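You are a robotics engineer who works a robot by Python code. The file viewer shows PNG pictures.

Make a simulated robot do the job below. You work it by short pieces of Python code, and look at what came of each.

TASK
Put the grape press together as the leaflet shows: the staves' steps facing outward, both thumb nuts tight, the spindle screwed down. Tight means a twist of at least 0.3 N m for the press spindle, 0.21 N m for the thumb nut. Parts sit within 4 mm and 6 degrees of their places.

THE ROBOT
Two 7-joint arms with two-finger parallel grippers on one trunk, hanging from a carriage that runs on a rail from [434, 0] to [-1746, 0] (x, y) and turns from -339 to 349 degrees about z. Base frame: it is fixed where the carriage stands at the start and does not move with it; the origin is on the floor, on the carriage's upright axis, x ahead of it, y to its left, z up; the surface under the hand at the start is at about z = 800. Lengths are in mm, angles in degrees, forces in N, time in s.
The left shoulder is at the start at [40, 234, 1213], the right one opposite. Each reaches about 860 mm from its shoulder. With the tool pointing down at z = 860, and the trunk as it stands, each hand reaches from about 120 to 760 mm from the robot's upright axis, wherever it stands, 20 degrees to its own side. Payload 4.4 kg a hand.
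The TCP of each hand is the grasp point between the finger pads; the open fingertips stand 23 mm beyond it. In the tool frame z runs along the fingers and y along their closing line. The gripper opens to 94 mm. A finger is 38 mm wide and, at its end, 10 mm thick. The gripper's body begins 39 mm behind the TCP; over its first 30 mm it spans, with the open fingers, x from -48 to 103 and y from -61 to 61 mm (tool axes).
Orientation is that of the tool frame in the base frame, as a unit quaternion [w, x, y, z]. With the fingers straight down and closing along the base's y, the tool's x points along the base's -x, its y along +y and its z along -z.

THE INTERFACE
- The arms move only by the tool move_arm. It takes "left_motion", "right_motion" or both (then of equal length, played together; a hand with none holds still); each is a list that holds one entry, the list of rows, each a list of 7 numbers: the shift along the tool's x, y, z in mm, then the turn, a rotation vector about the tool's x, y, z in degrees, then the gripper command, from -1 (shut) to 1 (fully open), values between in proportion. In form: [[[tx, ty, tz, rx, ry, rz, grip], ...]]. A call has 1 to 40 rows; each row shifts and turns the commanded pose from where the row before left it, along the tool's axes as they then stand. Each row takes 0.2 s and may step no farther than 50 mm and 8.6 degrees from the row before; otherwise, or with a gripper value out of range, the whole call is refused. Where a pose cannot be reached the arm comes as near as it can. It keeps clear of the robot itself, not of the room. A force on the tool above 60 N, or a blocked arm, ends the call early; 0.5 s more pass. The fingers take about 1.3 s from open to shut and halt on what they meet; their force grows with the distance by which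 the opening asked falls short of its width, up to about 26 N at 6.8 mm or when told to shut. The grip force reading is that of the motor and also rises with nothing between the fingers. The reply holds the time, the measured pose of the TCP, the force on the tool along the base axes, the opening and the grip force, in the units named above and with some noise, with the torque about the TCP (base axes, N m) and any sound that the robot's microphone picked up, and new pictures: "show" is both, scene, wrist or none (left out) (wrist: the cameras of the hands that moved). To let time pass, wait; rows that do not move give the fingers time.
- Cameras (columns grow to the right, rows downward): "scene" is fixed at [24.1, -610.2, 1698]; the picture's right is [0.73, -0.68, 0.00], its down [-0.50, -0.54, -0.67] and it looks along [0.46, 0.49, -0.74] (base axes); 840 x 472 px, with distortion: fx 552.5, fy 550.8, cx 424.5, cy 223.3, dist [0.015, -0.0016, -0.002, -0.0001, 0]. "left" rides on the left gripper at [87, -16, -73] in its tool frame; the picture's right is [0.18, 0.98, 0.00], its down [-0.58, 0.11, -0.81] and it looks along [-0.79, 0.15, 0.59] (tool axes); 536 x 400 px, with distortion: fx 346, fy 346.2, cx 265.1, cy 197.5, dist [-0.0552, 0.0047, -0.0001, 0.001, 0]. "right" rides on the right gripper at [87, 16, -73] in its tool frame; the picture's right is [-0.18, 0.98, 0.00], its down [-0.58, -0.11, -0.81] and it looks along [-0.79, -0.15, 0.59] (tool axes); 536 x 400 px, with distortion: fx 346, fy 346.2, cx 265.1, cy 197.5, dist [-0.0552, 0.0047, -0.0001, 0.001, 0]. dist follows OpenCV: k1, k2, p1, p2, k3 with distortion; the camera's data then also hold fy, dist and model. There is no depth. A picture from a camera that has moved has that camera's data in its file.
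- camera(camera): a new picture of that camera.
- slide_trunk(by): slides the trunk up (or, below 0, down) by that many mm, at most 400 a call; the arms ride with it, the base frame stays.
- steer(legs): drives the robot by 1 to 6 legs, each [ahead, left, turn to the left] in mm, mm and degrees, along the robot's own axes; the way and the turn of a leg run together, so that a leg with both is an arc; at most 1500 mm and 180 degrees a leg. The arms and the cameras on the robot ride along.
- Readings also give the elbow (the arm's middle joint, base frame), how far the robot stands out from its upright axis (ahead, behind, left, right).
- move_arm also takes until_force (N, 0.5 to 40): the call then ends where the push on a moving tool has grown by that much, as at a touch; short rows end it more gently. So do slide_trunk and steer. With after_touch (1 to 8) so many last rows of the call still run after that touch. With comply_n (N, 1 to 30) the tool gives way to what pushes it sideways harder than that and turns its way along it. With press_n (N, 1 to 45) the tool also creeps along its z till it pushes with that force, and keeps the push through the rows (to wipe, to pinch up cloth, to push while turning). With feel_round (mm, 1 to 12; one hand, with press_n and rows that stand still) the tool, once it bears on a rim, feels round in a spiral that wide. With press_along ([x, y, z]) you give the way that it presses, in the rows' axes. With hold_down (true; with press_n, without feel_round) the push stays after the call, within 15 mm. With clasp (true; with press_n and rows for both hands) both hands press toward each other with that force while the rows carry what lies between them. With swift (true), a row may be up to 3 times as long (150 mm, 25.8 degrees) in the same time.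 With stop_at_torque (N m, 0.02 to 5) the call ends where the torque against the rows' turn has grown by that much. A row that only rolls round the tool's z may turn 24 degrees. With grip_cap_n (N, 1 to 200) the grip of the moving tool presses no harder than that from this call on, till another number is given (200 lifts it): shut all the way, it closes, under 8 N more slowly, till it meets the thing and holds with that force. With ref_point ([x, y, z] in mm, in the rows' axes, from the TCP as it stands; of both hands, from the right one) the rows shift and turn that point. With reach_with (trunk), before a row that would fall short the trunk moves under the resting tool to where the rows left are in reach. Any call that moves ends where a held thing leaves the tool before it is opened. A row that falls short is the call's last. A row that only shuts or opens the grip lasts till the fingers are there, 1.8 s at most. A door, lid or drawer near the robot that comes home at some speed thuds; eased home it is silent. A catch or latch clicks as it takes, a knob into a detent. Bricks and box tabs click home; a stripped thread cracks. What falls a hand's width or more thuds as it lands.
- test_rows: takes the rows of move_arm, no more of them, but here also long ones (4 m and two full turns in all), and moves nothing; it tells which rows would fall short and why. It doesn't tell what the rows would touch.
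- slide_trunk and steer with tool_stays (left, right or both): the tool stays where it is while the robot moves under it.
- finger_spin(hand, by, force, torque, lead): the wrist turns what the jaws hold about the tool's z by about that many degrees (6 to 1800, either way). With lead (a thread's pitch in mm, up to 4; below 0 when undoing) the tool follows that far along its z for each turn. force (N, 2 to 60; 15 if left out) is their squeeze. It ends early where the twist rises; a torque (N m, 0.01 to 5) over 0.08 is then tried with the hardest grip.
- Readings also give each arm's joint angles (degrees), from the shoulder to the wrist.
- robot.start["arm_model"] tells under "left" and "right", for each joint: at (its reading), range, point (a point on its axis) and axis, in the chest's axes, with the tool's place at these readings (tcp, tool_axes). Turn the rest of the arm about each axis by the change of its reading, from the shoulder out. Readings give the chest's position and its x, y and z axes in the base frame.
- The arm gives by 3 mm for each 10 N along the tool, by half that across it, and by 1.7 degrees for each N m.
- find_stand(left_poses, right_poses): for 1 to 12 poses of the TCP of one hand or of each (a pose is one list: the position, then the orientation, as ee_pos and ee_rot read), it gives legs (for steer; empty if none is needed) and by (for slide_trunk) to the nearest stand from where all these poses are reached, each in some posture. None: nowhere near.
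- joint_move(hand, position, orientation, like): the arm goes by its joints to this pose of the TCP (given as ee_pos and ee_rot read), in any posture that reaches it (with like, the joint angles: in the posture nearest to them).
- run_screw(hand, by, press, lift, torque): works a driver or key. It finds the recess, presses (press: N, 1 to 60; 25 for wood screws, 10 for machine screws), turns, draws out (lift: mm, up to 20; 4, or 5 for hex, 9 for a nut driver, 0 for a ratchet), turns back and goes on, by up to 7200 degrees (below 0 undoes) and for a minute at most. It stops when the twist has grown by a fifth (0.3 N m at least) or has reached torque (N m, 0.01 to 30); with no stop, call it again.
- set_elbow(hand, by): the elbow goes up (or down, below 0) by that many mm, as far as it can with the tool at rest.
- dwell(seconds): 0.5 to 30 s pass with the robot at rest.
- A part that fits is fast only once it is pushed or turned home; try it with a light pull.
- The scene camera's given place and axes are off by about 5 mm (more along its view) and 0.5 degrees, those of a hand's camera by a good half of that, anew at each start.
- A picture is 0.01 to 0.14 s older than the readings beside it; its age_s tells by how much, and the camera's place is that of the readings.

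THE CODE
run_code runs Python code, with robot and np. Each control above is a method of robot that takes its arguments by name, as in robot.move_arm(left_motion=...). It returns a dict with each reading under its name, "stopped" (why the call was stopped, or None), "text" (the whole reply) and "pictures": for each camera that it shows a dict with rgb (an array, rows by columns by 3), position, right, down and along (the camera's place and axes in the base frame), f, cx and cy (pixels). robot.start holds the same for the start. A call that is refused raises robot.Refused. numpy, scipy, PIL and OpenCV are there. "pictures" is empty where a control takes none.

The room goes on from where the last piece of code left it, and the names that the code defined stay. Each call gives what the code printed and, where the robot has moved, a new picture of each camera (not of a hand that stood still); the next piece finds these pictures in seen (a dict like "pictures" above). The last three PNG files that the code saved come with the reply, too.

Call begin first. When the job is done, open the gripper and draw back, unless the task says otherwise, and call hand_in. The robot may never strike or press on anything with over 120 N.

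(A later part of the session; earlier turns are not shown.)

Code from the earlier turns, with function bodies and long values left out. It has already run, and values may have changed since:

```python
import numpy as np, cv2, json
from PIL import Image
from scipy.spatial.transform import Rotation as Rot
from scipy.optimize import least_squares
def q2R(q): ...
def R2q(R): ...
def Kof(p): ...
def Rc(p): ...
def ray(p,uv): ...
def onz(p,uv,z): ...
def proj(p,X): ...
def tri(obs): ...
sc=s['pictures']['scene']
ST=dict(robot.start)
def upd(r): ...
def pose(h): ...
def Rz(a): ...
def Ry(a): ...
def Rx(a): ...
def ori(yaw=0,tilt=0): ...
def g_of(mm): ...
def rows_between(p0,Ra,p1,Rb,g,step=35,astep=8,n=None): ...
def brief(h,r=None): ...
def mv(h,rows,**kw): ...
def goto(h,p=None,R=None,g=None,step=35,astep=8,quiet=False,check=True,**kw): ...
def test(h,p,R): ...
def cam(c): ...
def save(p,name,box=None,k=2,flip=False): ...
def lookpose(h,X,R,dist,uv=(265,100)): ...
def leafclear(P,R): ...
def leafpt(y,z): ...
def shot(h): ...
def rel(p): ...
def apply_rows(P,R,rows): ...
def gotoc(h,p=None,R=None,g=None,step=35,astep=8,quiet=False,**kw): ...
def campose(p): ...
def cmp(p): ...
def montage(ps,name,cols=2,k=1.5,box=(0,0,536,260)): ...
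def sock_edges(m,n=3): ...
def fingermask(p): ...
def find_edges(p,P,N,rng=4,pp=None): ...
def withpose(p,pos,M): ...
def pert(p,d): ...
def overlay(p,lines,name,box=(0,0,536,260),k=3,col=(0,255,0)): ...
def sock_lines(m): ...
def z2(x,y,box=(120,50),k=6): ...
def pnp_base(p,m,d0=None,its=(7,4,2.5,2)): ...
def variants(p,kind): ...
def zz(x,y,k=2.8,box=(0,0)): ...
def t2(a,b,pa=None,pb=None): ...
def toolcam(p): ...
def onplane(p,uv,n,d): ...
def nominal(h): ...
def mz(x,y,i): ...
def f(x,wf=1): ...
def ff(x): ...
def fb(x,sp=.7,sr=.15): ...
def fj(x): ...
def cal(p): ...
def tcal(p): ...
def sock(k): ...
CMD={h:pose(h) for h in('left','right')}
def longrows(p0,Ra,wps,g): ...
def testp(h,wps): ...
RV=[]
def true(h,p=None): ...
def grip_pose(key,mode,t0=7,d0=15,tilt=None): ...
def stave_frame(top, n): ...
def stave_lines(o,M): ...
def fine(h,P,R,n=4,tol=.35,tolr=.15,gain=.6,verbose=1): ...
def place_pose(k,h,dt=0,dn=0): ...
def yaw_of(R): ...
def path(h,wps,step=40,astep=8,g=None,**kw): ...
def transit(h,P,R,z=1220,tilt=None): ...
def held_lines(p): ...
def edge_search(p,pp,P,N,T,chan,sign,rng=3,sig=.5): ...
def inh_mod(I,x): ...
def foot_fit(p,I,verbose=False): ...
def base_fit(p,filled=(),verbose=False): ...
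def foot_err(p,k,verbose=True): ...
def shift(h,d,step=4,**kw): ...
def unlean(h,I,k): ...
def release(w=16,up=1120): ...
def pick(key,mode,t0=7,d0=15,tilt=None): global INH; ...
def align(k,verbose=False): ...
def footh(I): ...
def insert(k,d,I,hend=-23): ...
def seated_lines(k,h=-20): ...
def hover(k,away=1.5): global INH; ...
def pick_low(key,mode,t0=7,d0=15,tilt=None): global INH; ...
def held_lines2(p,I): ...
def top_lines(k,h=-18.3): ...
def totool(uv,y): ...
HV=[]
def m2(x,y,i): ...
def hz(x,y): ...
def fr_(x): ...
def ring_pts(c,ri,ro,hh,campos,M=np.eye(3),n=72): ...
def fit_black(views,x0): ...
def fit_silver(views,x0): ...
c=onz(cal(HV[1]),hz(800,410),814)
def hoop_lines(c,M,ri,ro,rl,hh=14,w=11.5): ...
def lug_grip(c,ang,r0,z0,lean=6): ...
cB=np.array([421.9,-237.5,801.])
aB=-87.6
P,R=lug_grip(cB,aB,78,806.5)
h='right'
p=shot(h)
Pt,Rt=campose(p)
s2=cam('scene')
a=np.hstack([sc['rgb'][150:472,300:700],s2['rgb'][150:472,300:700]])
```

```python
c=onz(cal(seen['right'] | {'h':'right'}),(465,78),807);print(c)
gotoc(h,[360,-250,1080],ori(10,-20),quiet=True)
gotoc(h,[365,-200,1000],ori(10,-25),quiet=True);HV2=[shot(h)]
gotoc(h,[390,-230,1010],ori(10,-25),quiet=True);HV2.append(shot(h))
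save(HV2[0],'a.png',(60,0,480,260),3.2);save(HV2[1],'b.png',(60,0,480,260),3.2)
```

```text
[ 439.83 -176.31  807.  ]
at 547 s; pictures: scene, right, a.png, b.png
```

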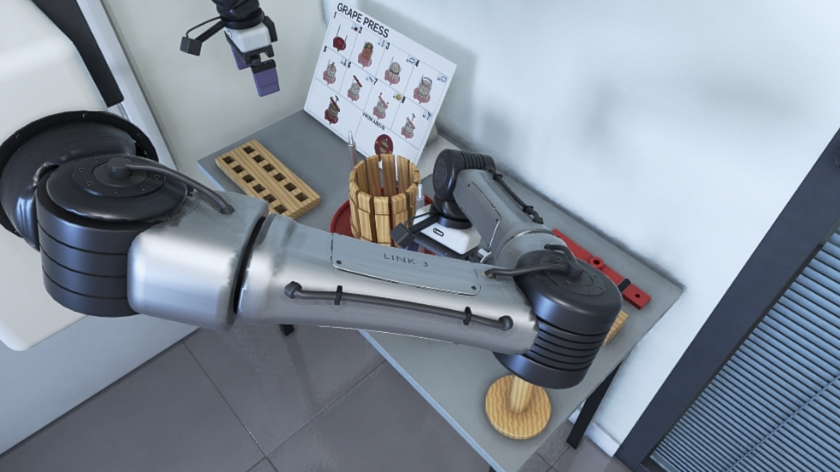

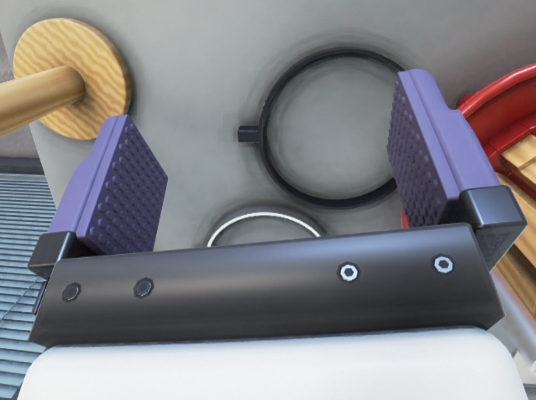

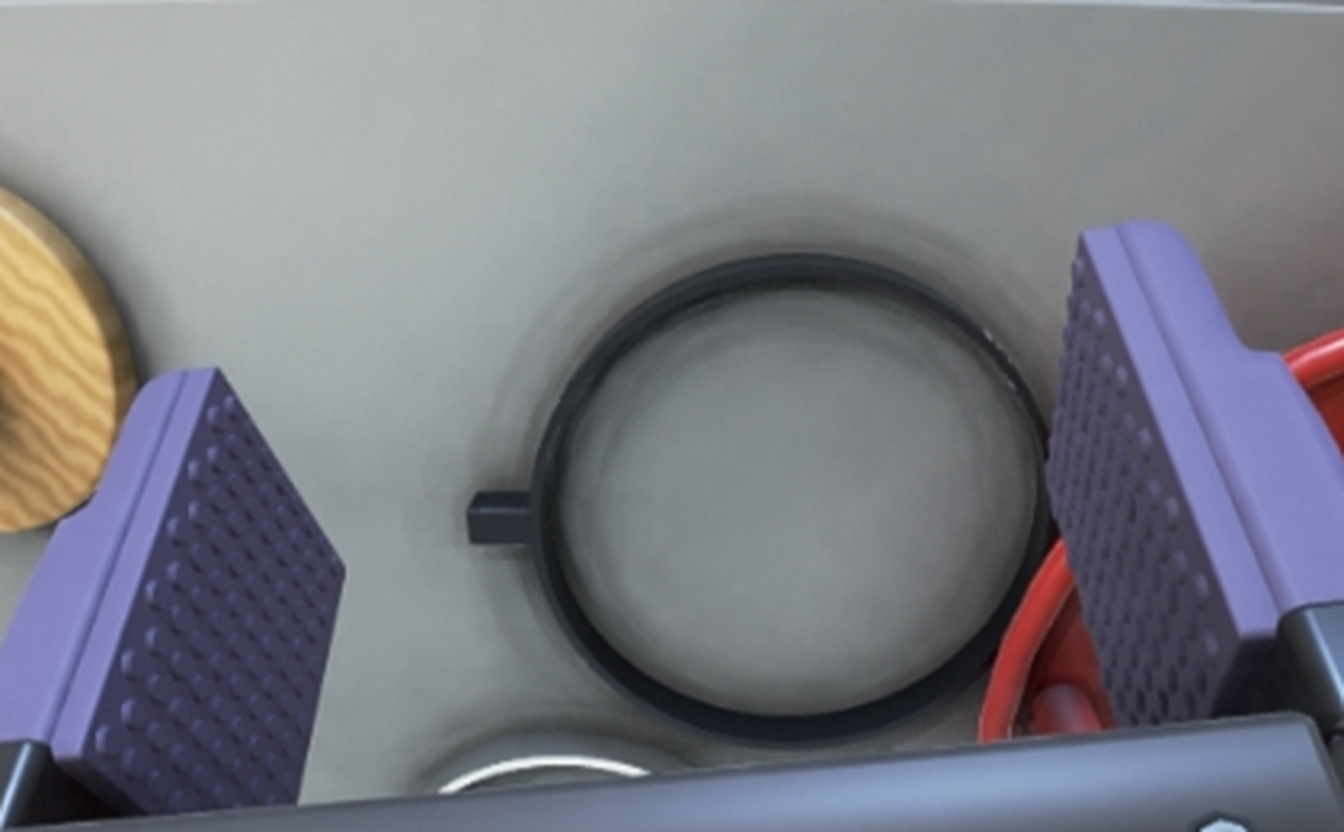

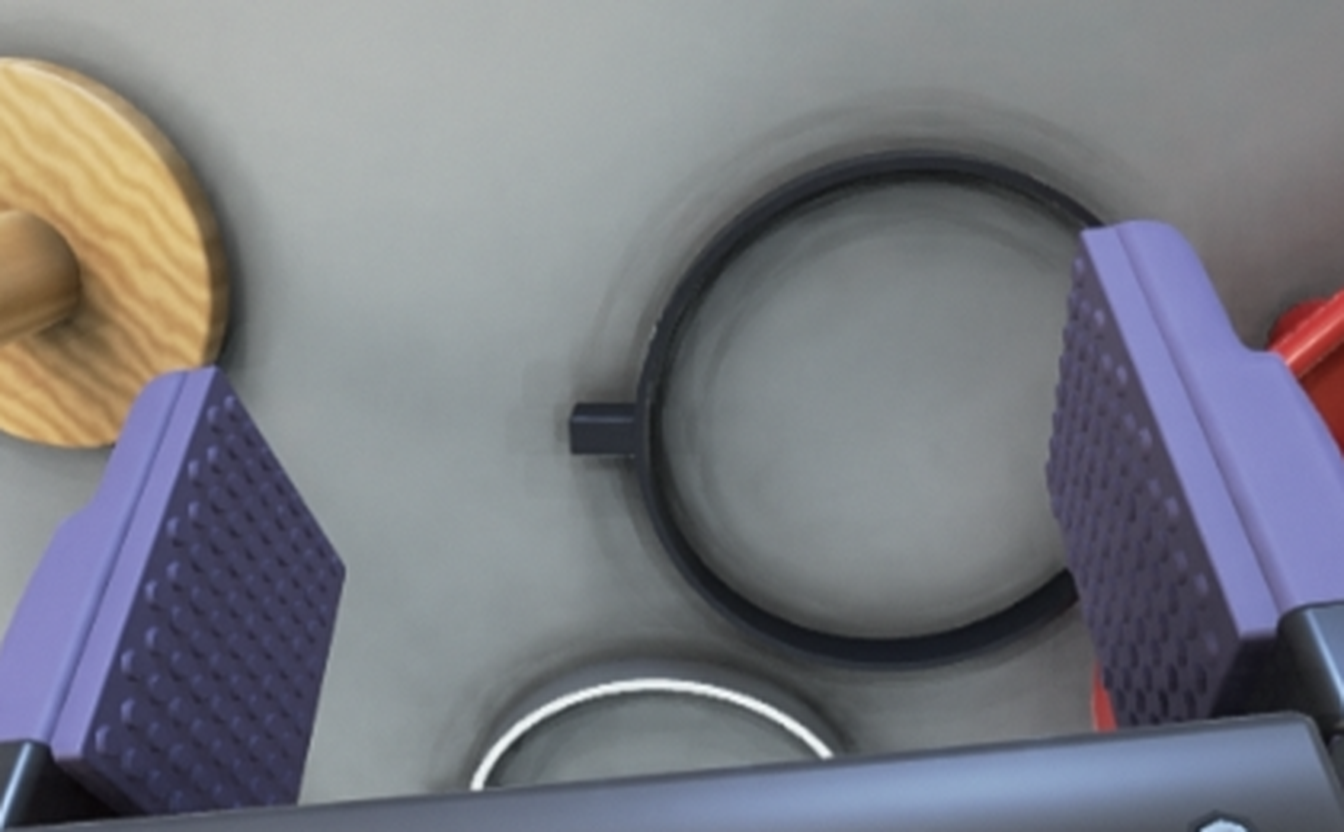

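```python
def fit_black_xy(views,c0,dims=(802.5,71.6,76,12.5)):
    x=np.array(c0[:2],float);full=lambda x:np.r_[x,dims]
    for rng in(8,4,2):
        Ed=[]
        for p in views:
            pc=cal(p);X=full(x);P,N,T=ring_pts(X[:3],*X[3:6],pc['position'])
            e,nv,gm,ok,co,ci=edge_search(p,pc,P,N,T,p['rgb'][...,1].astype(float),1,rng)
            ok&=(gm>8)&(ci[:,1]<65)&(abs(co[:,0]-co[:,2])<20)&(co[:,1]>70)&(e[:,0]<533)&(e[:,1]<225)
            Ed.append((pc,e,nv,ok))
        f=lambda x:np.concatenate([((proj(pc,ring_pts(full(x)[:3],*dims[1:],pc['position'])[0][ok])-e[ok])*nv[ok]).sum(1) for pc,e,nv,ok in Ed])
        r=least_squares(f,x,loss='soft_l1',f_scale=.5);x=r.x
    print(x,[int(E[3].sum()) for E in Ed],np.median(abs(r.fun)));return x
xy=fit_black_xy(HV2,[440,-176])
lg=np.vstack([onz(cal(HV2[0]),[hz(467,510),hz(469,543)],815),onz(cal(HV2[1]),[hz(569,419),hz(571,453)],815)]);print(lg)
v=lg.mean(0)[:2]-xy;aB=np.degrees(np.arctan2(v[1],v[0]));print(aB,np.linalg.norm(v))
cB=np.r_[xy,801.]
P,R=lug_grip(cB,aB,78,806.5);print(P)
path(h,[([400,-290,1070],ori(10,-15)),([430,-300,1070],R),(P+[0,-20,170],R),(P+[0,0,110],R)],g=g_of(32));brief(h)
r=gotoc(h,P+[0,0,35],R,step=5,until_force=4)
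p=shot(h);Pt,Rt=campose(p);print(P+[0,0,35]-Pt,Rot.from_matrix(R@Rt.T).as_rotvec(degrees=True))
overlay(cal(p),hoop_lines(cB,Rz(aB),72.3,75.5,95.5),'a.png',(100,0,440,220),4)
```

```text
[ 447.99 -175.09] [54, 55] 0.48191737037962895
[[ 443.86 -269.85  815.  ]
 [ 454.58 -270.11  815.  ]
 [ 443.89 -269.08  815.  ]
 [ 454.19 -268.84  815.  ]]
-89.30875264338329 94.39067625381585
[ 449.19 -274.38  827.39]
right t 551.3 p [ 452.6 -273.4  938.1] yaw -89.2 z [ 0.    0.1  -0.99] F [0.3, -0.9, -0.1] T [0.02, -0.05, 0.02] open 32.6 ff 0.1 stop None
right t 554.8 p [ 452.6 -272.2  862.3] yaw -89.2 z [ 0.    0.1  -0.99] F [-0.2, -0.8, 0.5] T [-0.03, 0.03, 0.01] open 32.6 ff 0.1 stop None
[-4.36 -0.47 -0.13] [-0.07  0.35 -0.14]
at 555 s; pictures: scene, right, a.png
```

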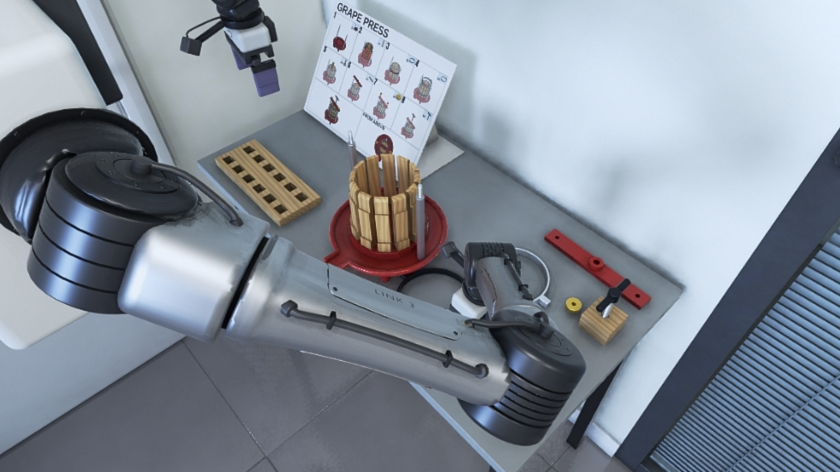

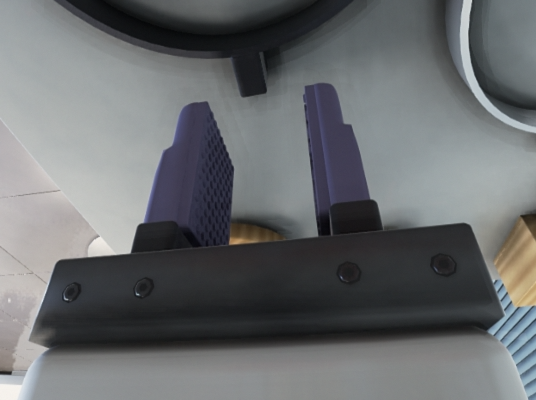

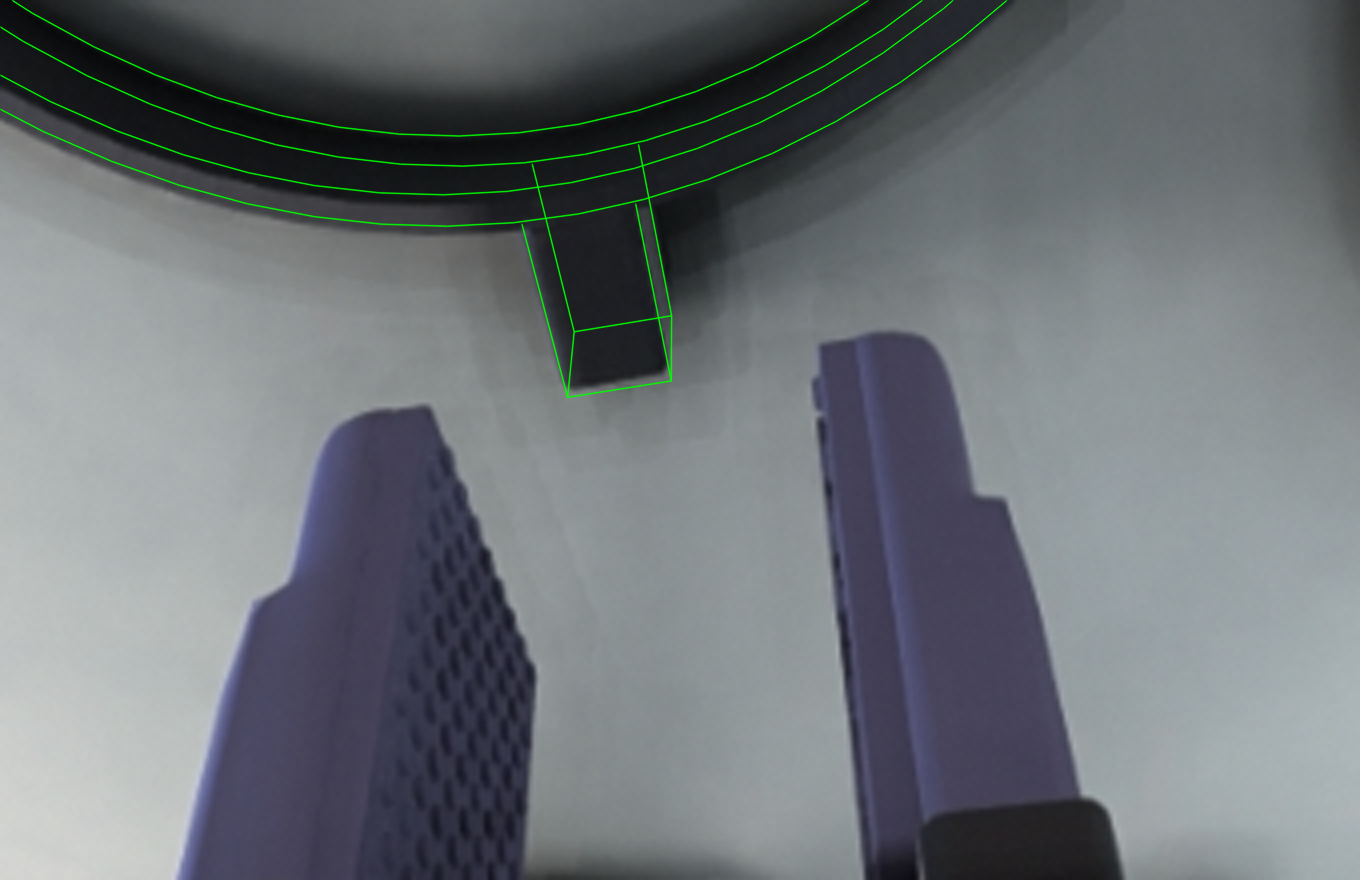

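```python
def corr(h,P,R,p,gain=1.):
    Pt,Rt=campose(p);e=P-Pt;D=Rot.from_rotvec(Rot.from_matrix(R@Rt.T).as_rotvec()*gain).as_matrix()
    return CMD[h][0]+e*gain,D@CMD[h][1]
P,R=lug_grip(cB,aB,78.5,806.5)
P1,R1=corr(h,P+[0,0,35],R,p);gotoc(h,P1-[0,0,21],R1,step=5,until_force=4)
p=shot(h);Pt,Rt=campose(p);print(P+[0,0,14]-Pt,Rot.from_matrix(R@Rt.T).as_rotvec(degrees=True))
P1,R1=corr(h,P+[0,0,14],R,p,.6);r=gotoc(h,P1-[0,0,19],R1,step=2,until_force=3)
p=shot(h);Pt,Rt=campose(p);print(P-Pt,'low corner z',(Pt+Rt@[-19,0,23])[2])
overlay(cal(p),hoop_lines(cB,Rz(aB),72.8,76.3,94.4),'a.png',(100,0,440,220),4)
```

```text
right t 556.8 p [ 449.9 -273.4  841.8] yaw -89.4 z [-0.01  0.1  -0.99] F [-0.2, -0.2, -0.6] T [-0.04, 0.04, 0.0] open 32.6 ff 0.1 stop None
[ 1.05 -0.99 -1.59] [ 0.11 -0.08  0.15]
right t 560.0 p [ 450.1 -274.2  825. ] yaw -89.4 z [-0.    0.1  -0.99] F [0.4, 0.6, 0.8] T [0.01, 0.0, 0.02] open 32.2 ff 0.0 stop stopped in row 10 (right hand): the force on the tool changed by as much as was asked; the commanded pose now lies on the row's line, as far along as the tool got
[-0.09  0.62  1.73] low corner z 800.8312778398938
code14:39: RuntimeWarning: invalid value encountered in cast
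  else: cv2.polylines(im,[np.round(uv*16).astype(np.int32)],False,col,1,cv2.LINE_AA,4)
at 560 s; pictures: scene, right, a.png
```

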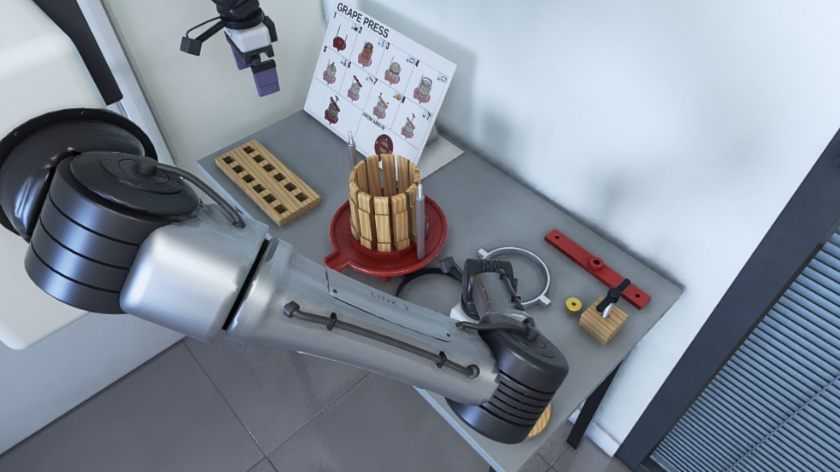

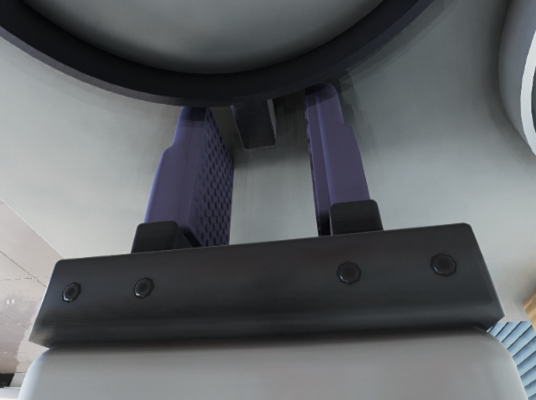

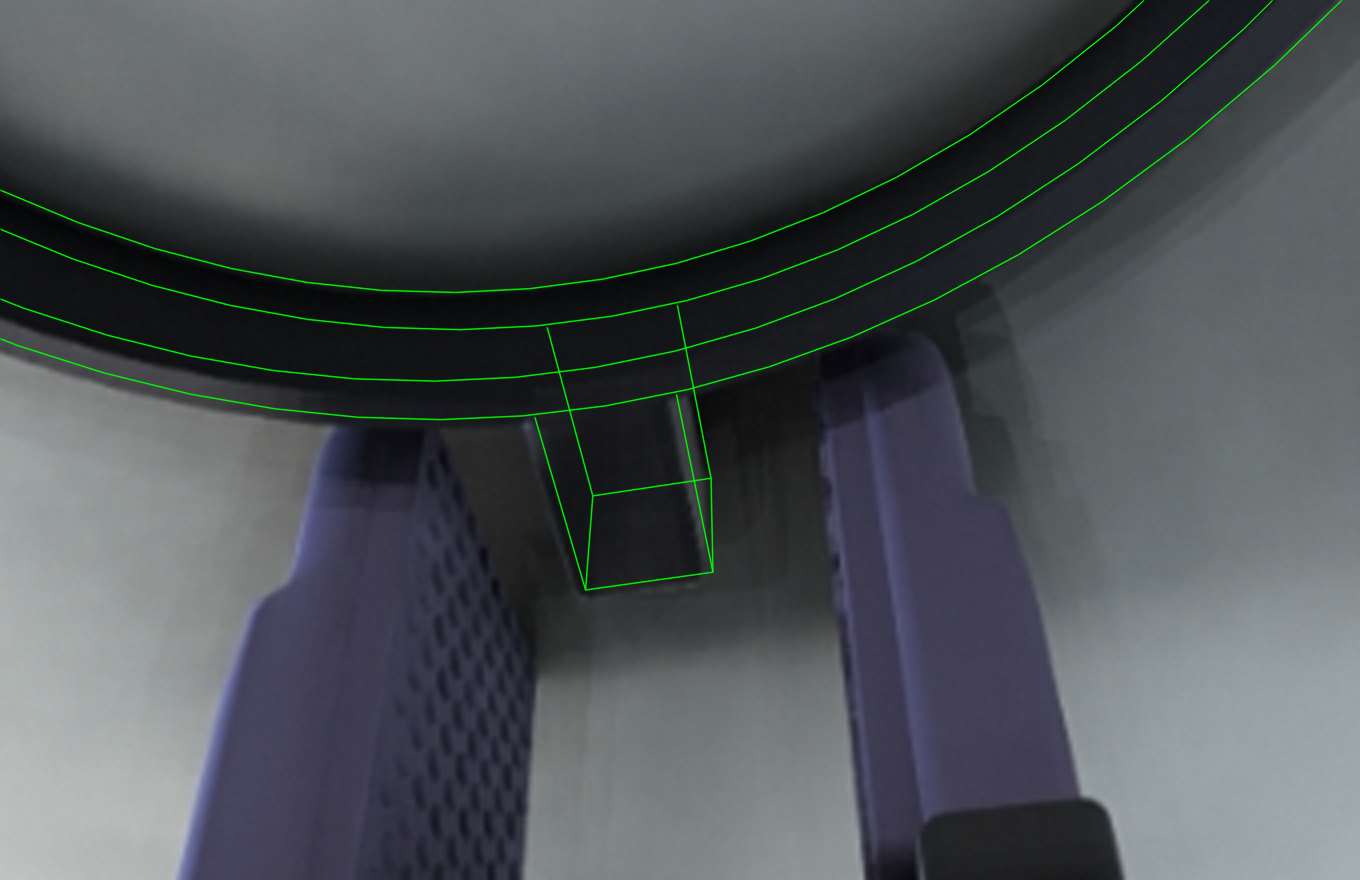

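```python
shift(h,[0,0,1.0],step=1)
gotoc(h,g=-1);pg=shot(h);Pt,Rt=campose(pg)
HIN=(Rt.T@(cB-[0,0,.5]-Pt),Rt.T@Rz(aB));print(HIN)
r=shift(h,[0,0,7],step=2);p1=shot(h);print(ST['right_mean force'],ST['right_wrist_torque'])
r=shift(h,[-15,-55,0],step=4,until_force=4);print(r['stopped'])
r=shift(h,[0,0,60],step=5,until_force=5);print(r['stopped'])
p2=shot(h);brief(h);print(ST['right_mean force'])
ims=[overlay(tcal(q),hoop_lines(*HIN,72.8,76.3,94.4)[:4],None,(0,0,536,180),2.5) for q in(pg,p1,p2)]
Image.fromarray(np.vstack(ims)).save('a.png')
```

```text
right t 561.9 p [ 448.3 -275.9  827.2] yaw -89.3 z [-0.    0.1  -0.99] F [-0.4, 0.0, 0.5] T [-0.03, 0.02, 0.01] open 11.6 ff 26.0 stop None
(array([96.49, -1.17, 36.83]), array([[-0.99,  0.  ,  0.11],
       [ 0.  ,  1.  , -0.  ],
       [-0.11, -0.  , -0.99]]))
[0.03, -0.07, -2.33] [-0.22, 0.01, -0.05]
None
None
right t 570.9 p [ 435.9 -328.8  892.5] yaw -89.5 z [-0.01  0.1  -0.99] F [-0.7, -0.1, -1.7] T [-0.22, -0.03, 0.0] open 11.6 ff 26.0 stop None
[0.12, 0.26, -2.43]
at 571 s; pictures: scene, right, a.png
```

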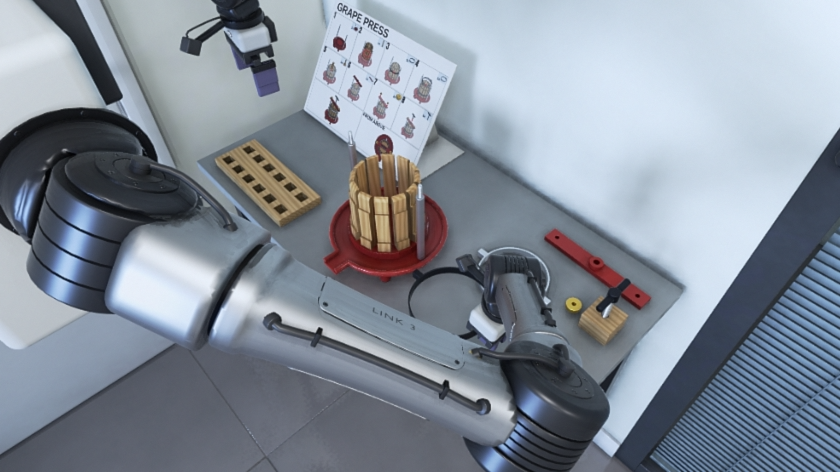

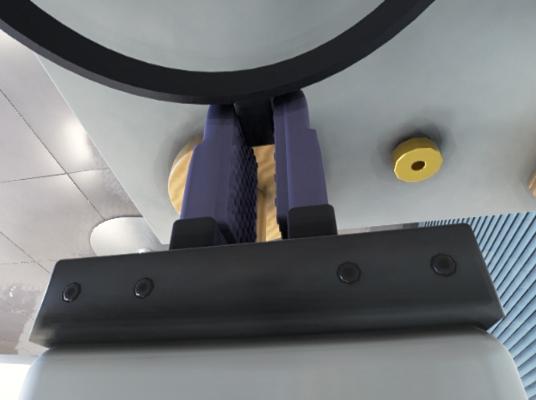

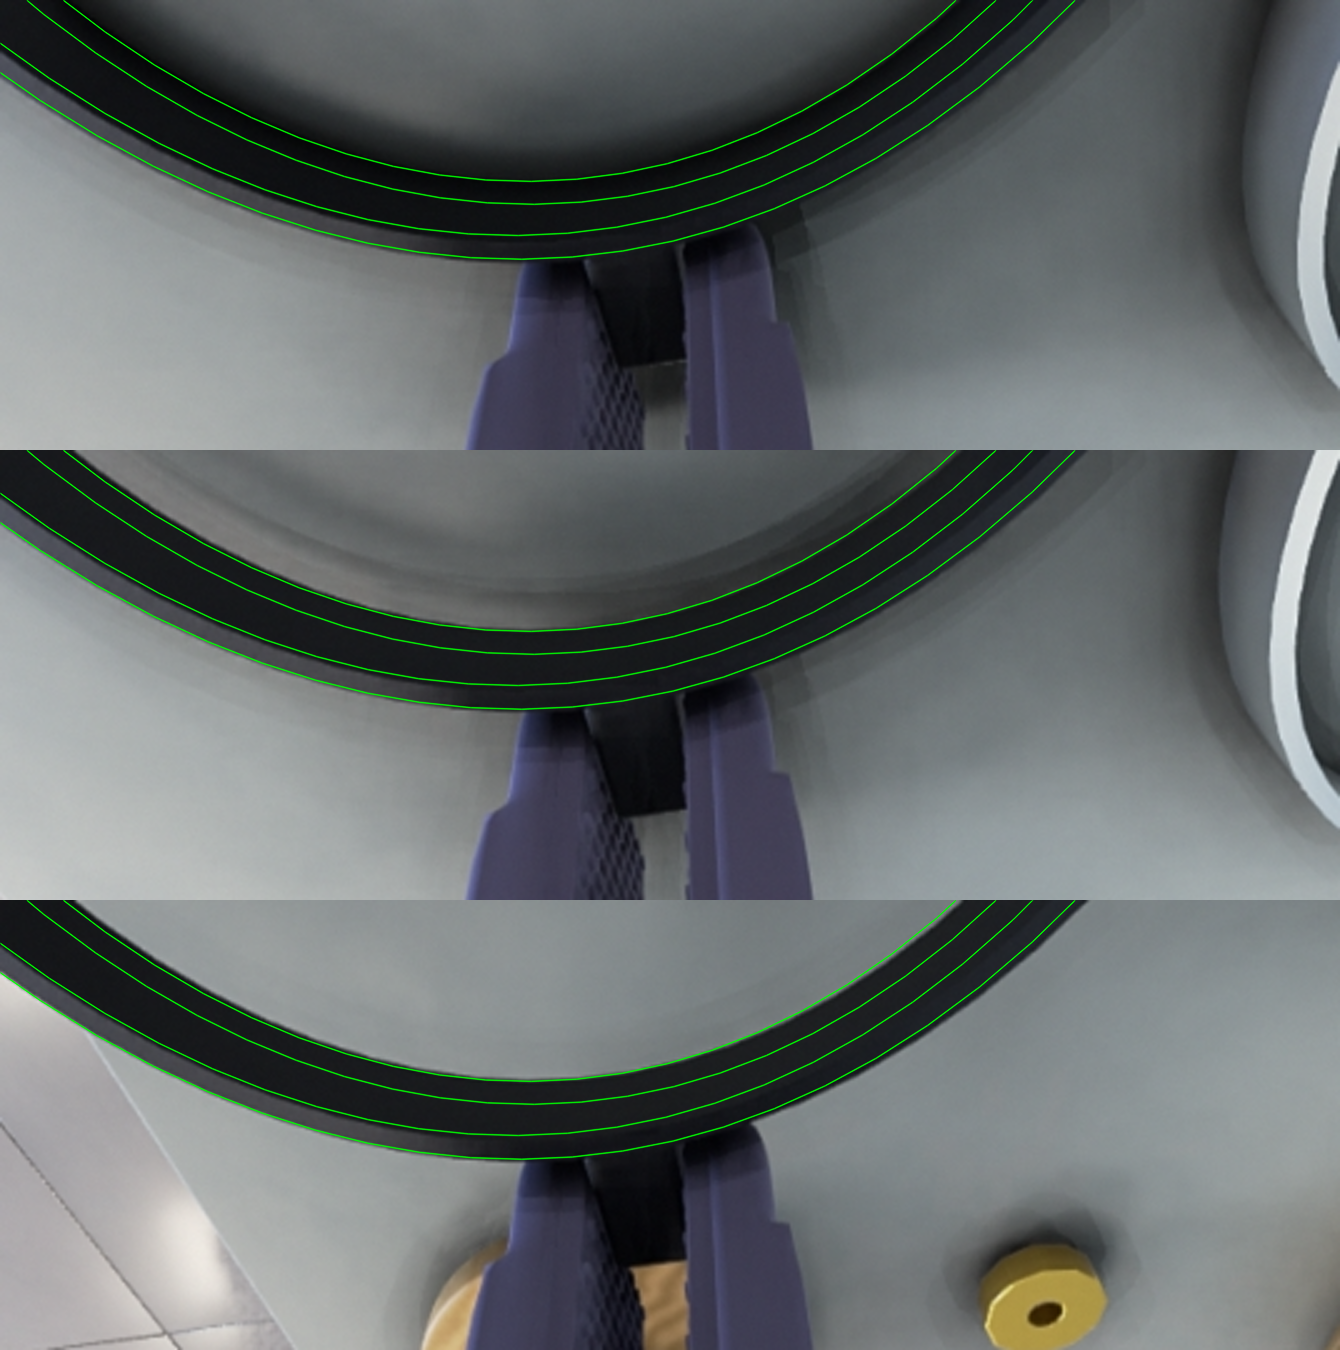

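```python
CB=np.array([482.3,0.2]);ANG=-1.0
HIN=(HIN[0]+[0,0.6,0],HIN[1])
def hoop_pose(z,dxy=(0,0),ang=None):
    M=Rz(ANG if ang is None else ang);R=M@HIN[1].T
    return np.r_[CB+dxy,z]-R@HIN[0],R
P,R=hoop_pose(1070);print(P,yaw_of(R))
P0,Ra=CMD[h]
wps=[([P0[0],P0[1],1100],Ra),([540,-270,1100],ori(-45,-6)),([575,-200,1100],R),(P,R)]
print(testp(h,wps+[hoop_pose(884)]))
r=path(h,wps,step=18,astep=4);brief(h)
r=gotoc(h,*hoop_pose(1012),step=4,until_force=3)
pR=shot(h);Pt,Rt=campose(pR);print('hoop centre by right cam',Pt+Rt@HIN[0],(Rt@HIN[1])[:,2])
Rl=ori(-55,-8);Pl=lookpose('left',[482,0,990],Rl,300,(265,110));print(Pl)
```

```text
[ 582.12   -1.08 1096.46] -1.0752759490263704
every row is in reach
right t 581.2 p [ 582.7   -2.4 1099. ] yaw -1.2 z [-0.1   0.01 -0.99] F [0.3, -0.5, -2.1] T [0.0, -0.2, -0.01] open 11.6 ff 26.2 stop None
right t 584.6 p [ 583.4   -1.5 1042.1] yaw -1.0 z [-0.1   0.   -0.99] F [-0.3, 0.1, -2.2] T [0.01, -0.27, -0.03] open 11.6 ff 26.3 stop None
hoop centre by right cam [ 482.9    -0.97 1015.75] [-0.   -0.01  1.  ]
[ 421.66   52.73 1160.76]
at 585 s; pictures: scene, right
```

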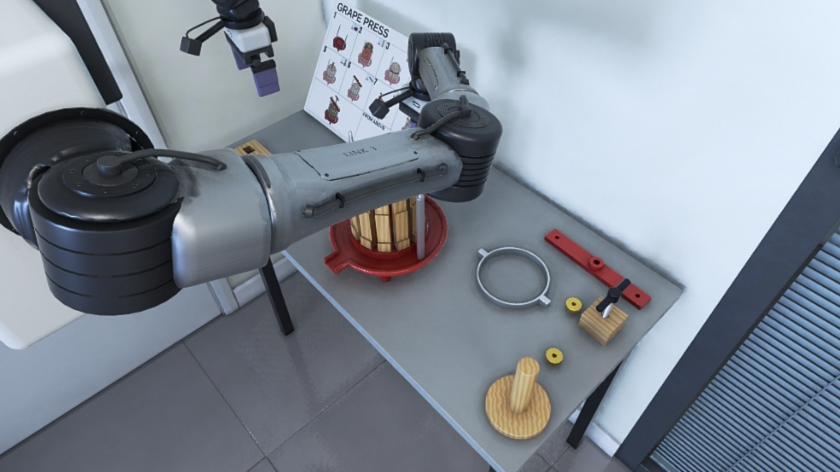

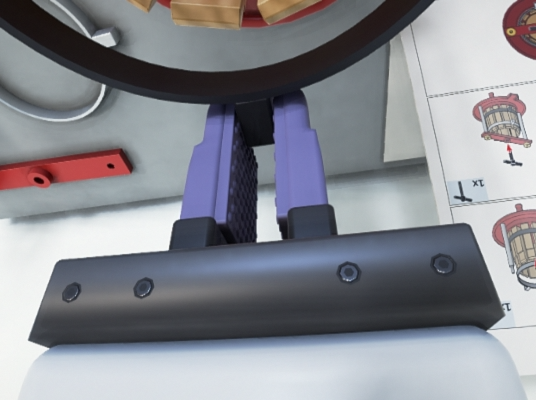

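```python
Rl=ori(-55,0)
path('left',[([380,180,1170],Rl),([395,90,1150],Rl)],step=20,until_force=5);brief('left')
pL=shot('left')
def hoop_world(pR):
    Pt,Rt=campose(pR);return Pt+Rt@HIN[0],Rt@HIN[1]
pR=shot(h)
overlay(cal(pL),hoop_lines(*hoop_world(pR),72.8,76.3,94.4)+sum([top_lines(k) for k in range(12)],[]),'a.png',(100,0,440,240),4)
save(pL,'b.png',(100,0,440,240),4)
```

```text
left t 592.3 p [ 392.1   88.6 1148.9] yaw -54.9 z [-0.  0. -1.] F [-0.4, -0.6, 0.4] T [-0.01, -0.01, 0.02] open 94.0 ff 0.1 stop None
at 593 s; pictures: scene, left, a.png, b.png
```

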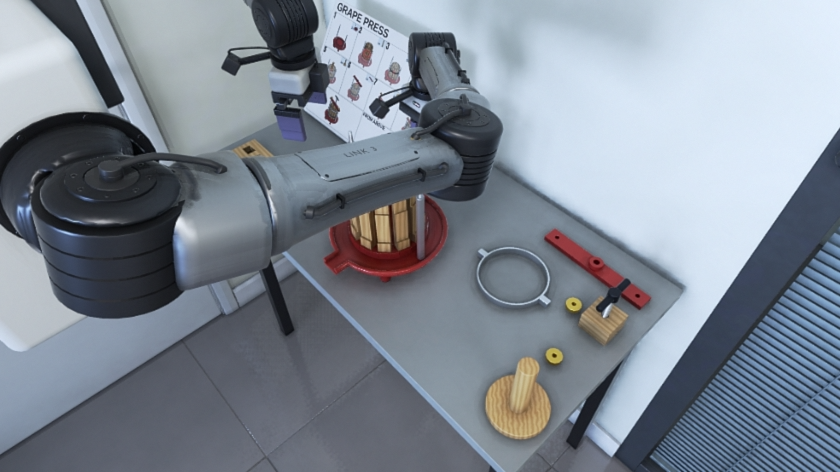

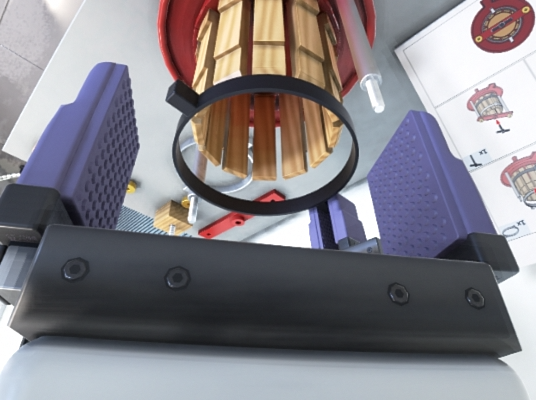

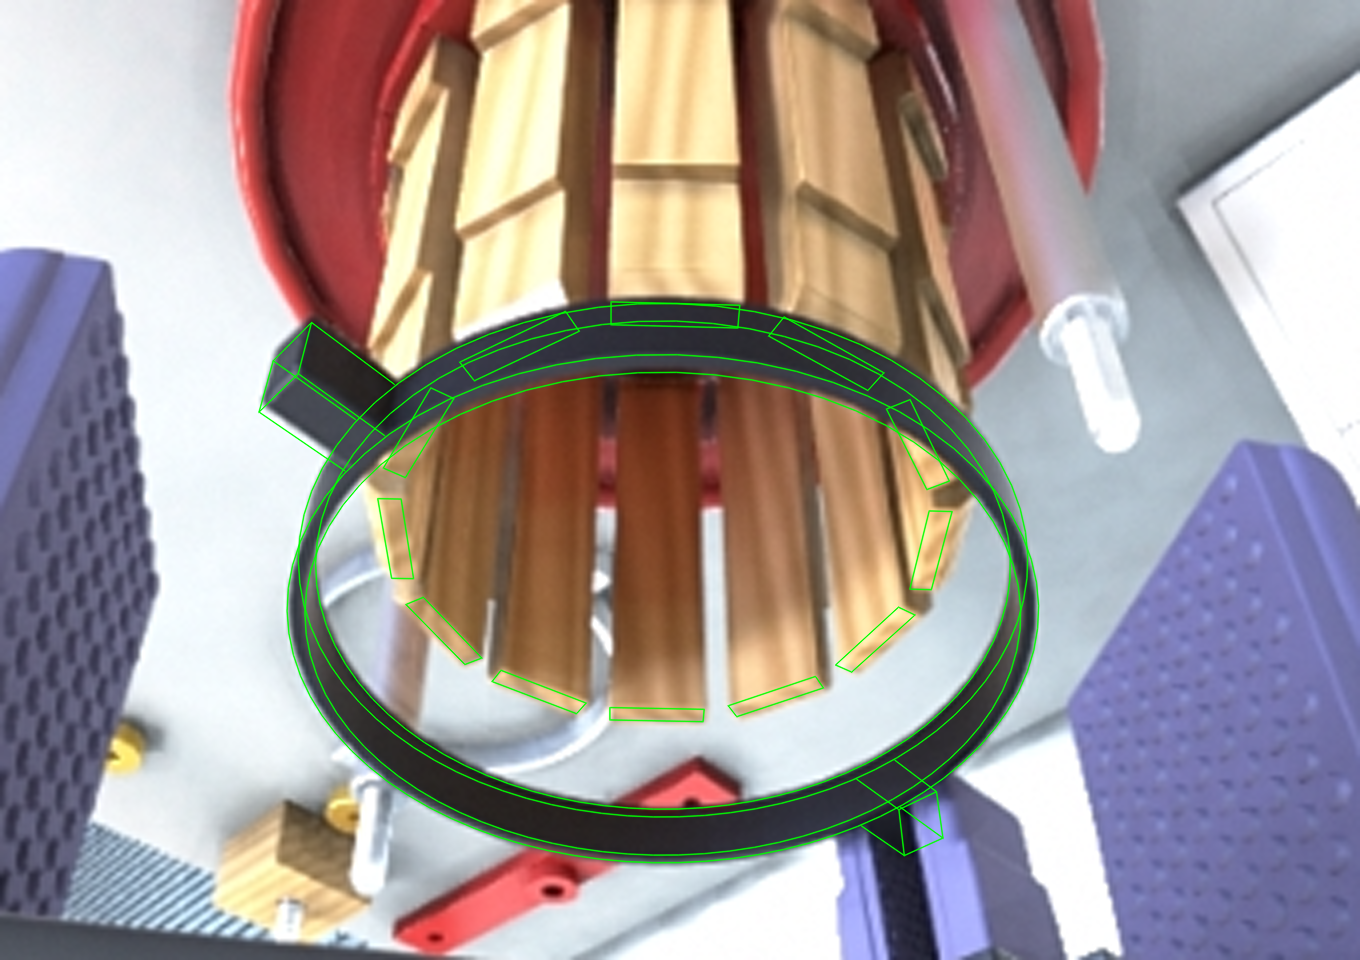

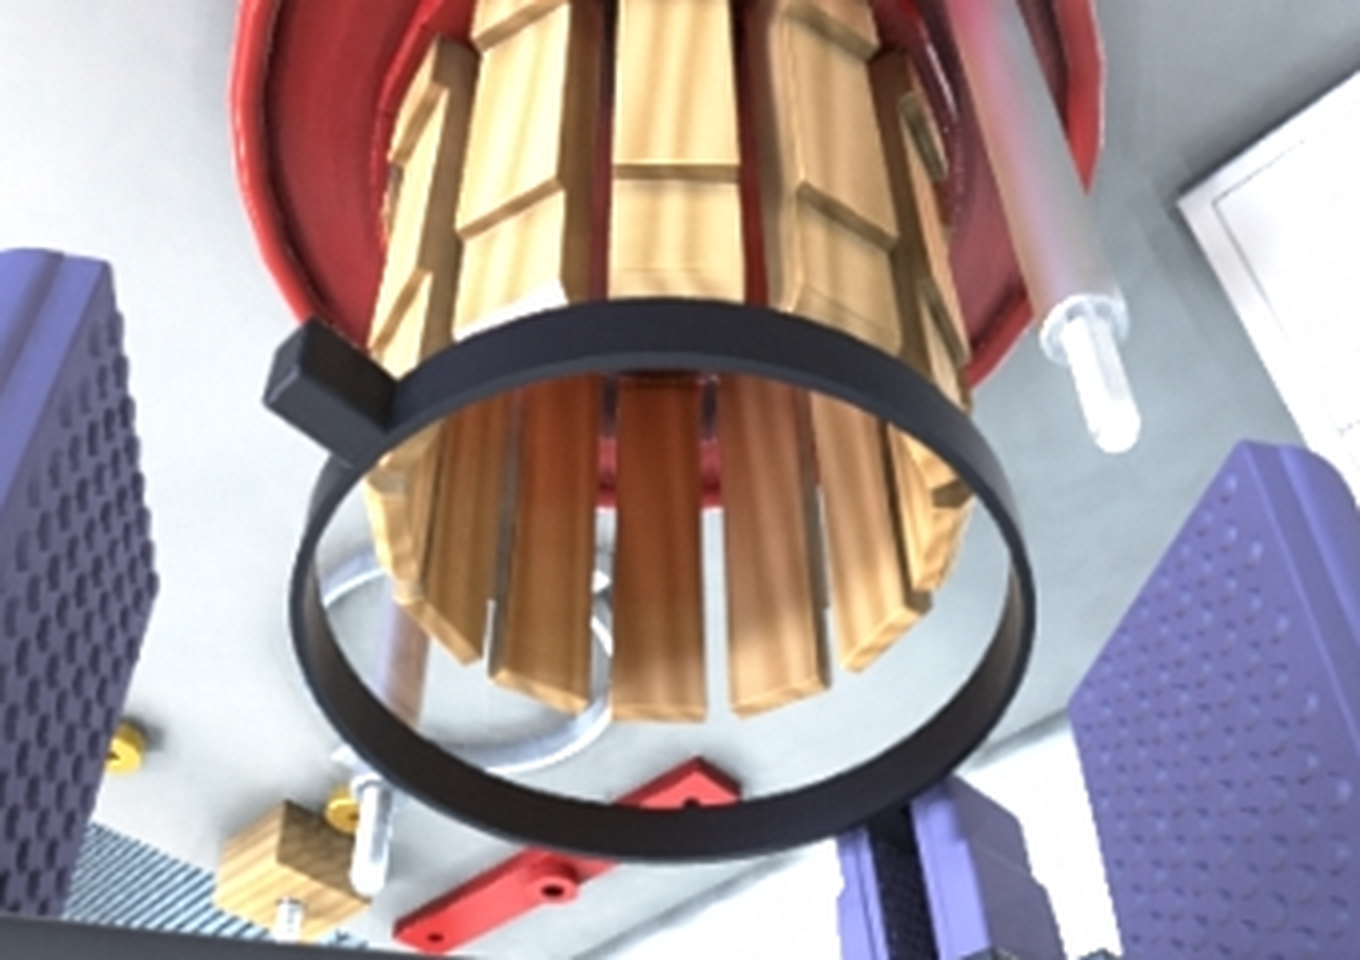

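```python
def hoop_step(z,gain=.7,dxy=(0,0),uf=2.5,step=3):
    pR=shot(h);c,M=hoop_world(pR);P,R=hoop_pose(c[2],dxy);P1,R1=corr(h,P,R,pR,gain)
    r=gotoc(h,P1+[0,0,z-c[2]],R1,step=step,until_force=uf,quiet=True)
    pR=shot(h);c,M=hoop_world(pR);print('hoop',c-np.r_[CB,0],'n',np.round(M[:,2],3),'F',ST['right_mean force'],'T',ST['right_wrist_torque'],'STOP' if r['stopped'] else '')
    return pR
def hview(pR,dims=(72.8,76.3,94.4),box=(130,0,410,200)):
    pL=shot('left');c,M=hoop_world(pR)
    overlay(cal(pL),hoop_lines(c,M,*dims)+sum([top_lines(k) for k in range(12)],[]),'a.png',box,4.8);save(pL,'b.png',box,4.8);return pL
pR=hoop_step(1002);pR=hoop_step(980);pR=hoop_step(966);pL=hview(pR)
```

```text
hoop [   0.02   -0.06 1001.09] n [-0.  0.  1.] F [-0.37, -0.18, -2.59] T [0.0, -0.21, 0.02] 
hoop [  0.31  -0.16 981.37] n [-0.  0.  1.] F [0.0, 0.25, -2.29] T [-0.03, -0.24, -0.03] 
hoop [ -0.45  -0.66 965.61] n [-0.  0.  1.] F [-0.48, 0.04, -2.4] T [0.01, -0.22, 0.0]
at 602 s; pictures: scene, right, a.png, b.png
```

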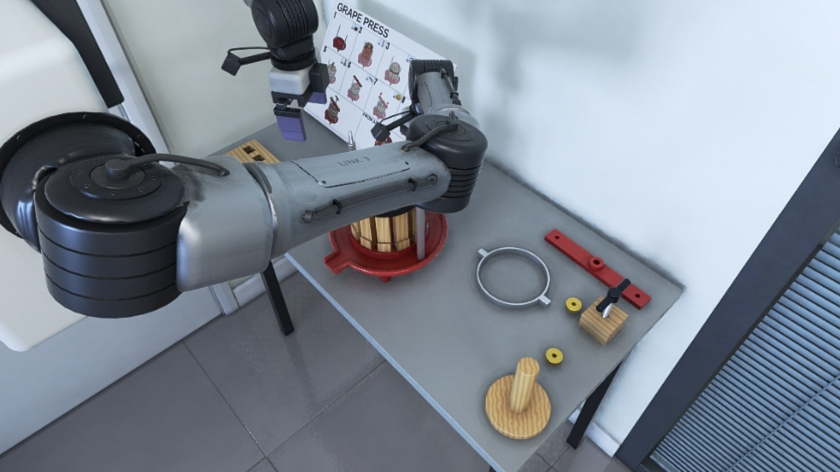

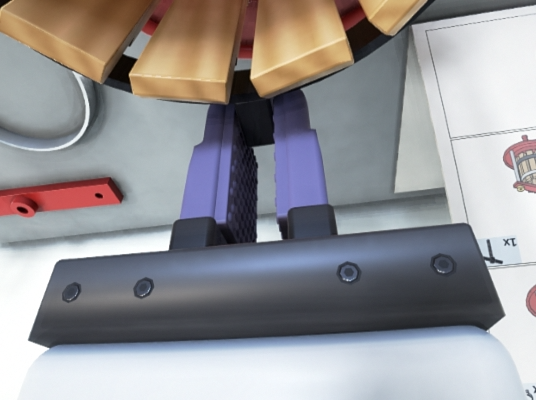

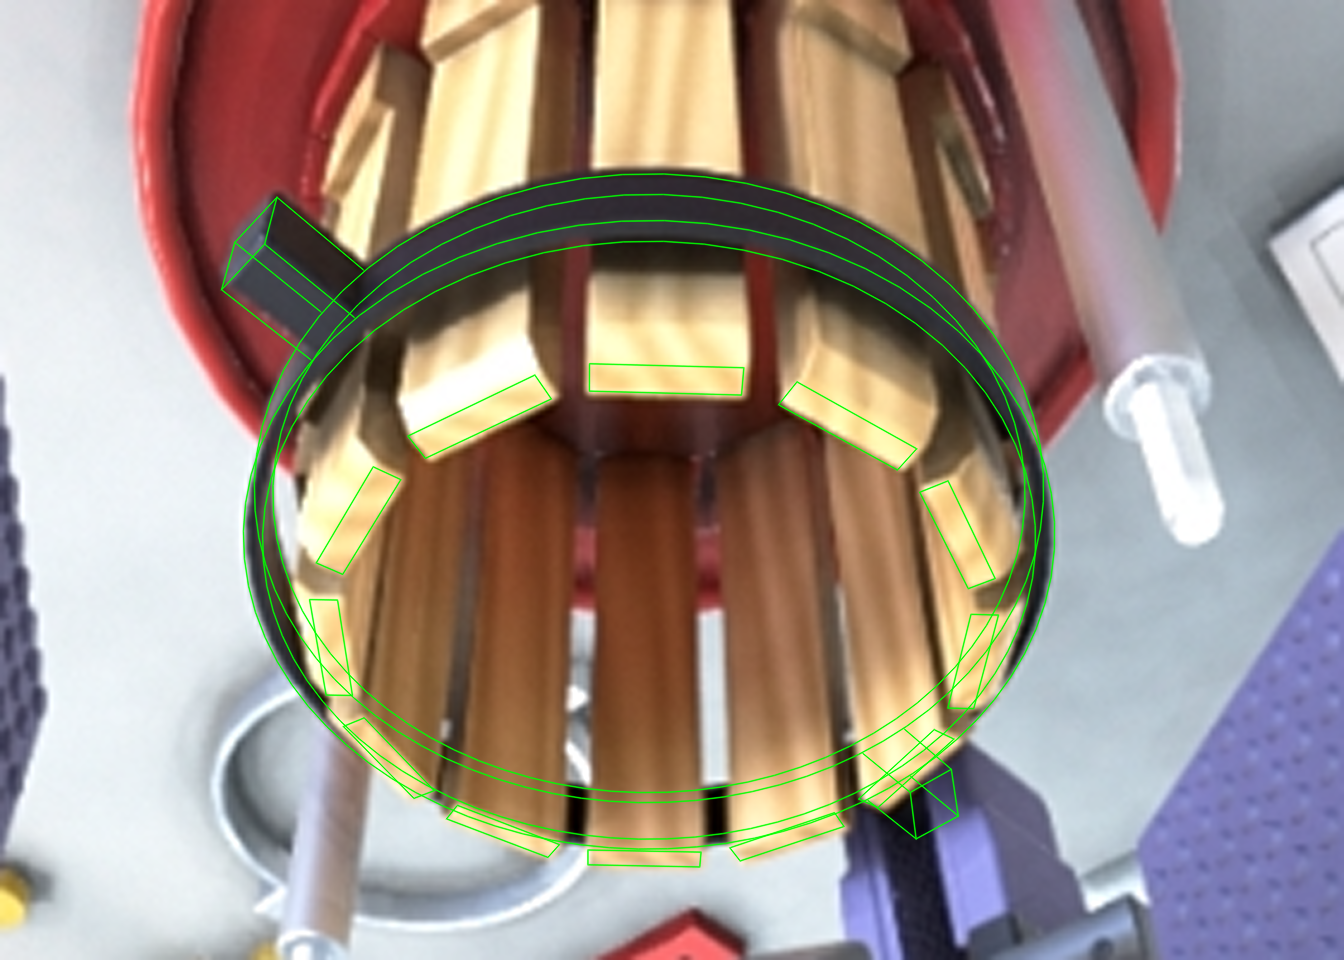

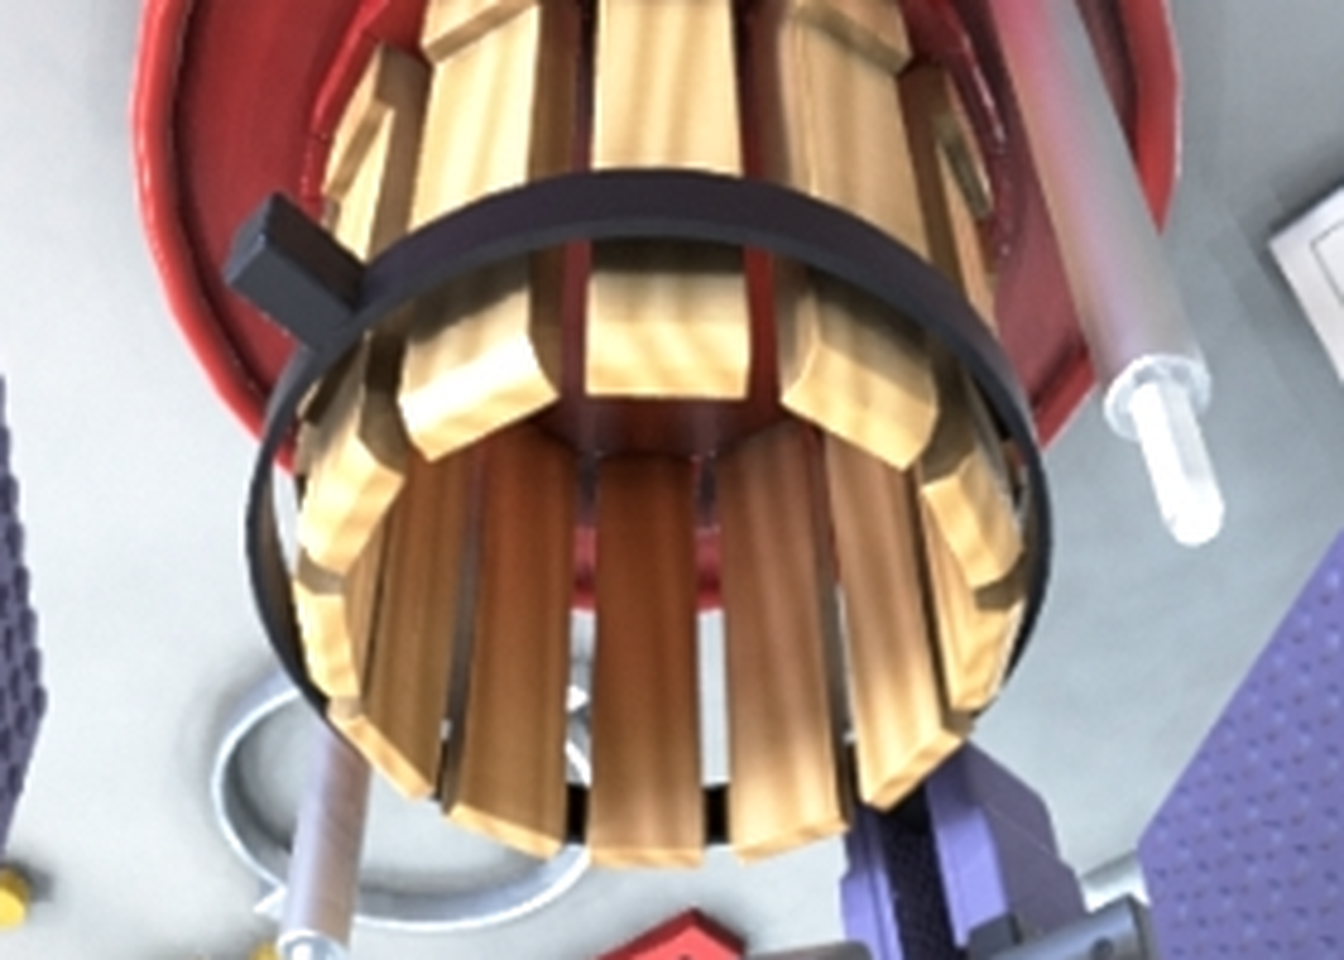

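```python
pR=hoop_step(963,gain=.8,dxy=(.2,.2),uf=2,step=1.5)
pR=hoop_step(948,gain=.5,dxy=(.2,.2),uf=2,step=1.5);pL=hview(pR)
```

```text
hoop [ -0.57   0.72 960.72] n [-0.  0.  1.] F [0.28, 0.02, -2.27] T [-0.02, -0.24, -0.03] 
hoop [  0.19   1.36 949.2 ] n [-0.   -0.01  1.  ] F [-0.17, 0.16, -2.35] T [0.02, -0.21, -0.03]
at 608 s; pictures: scene, right, a.png, b.png
```

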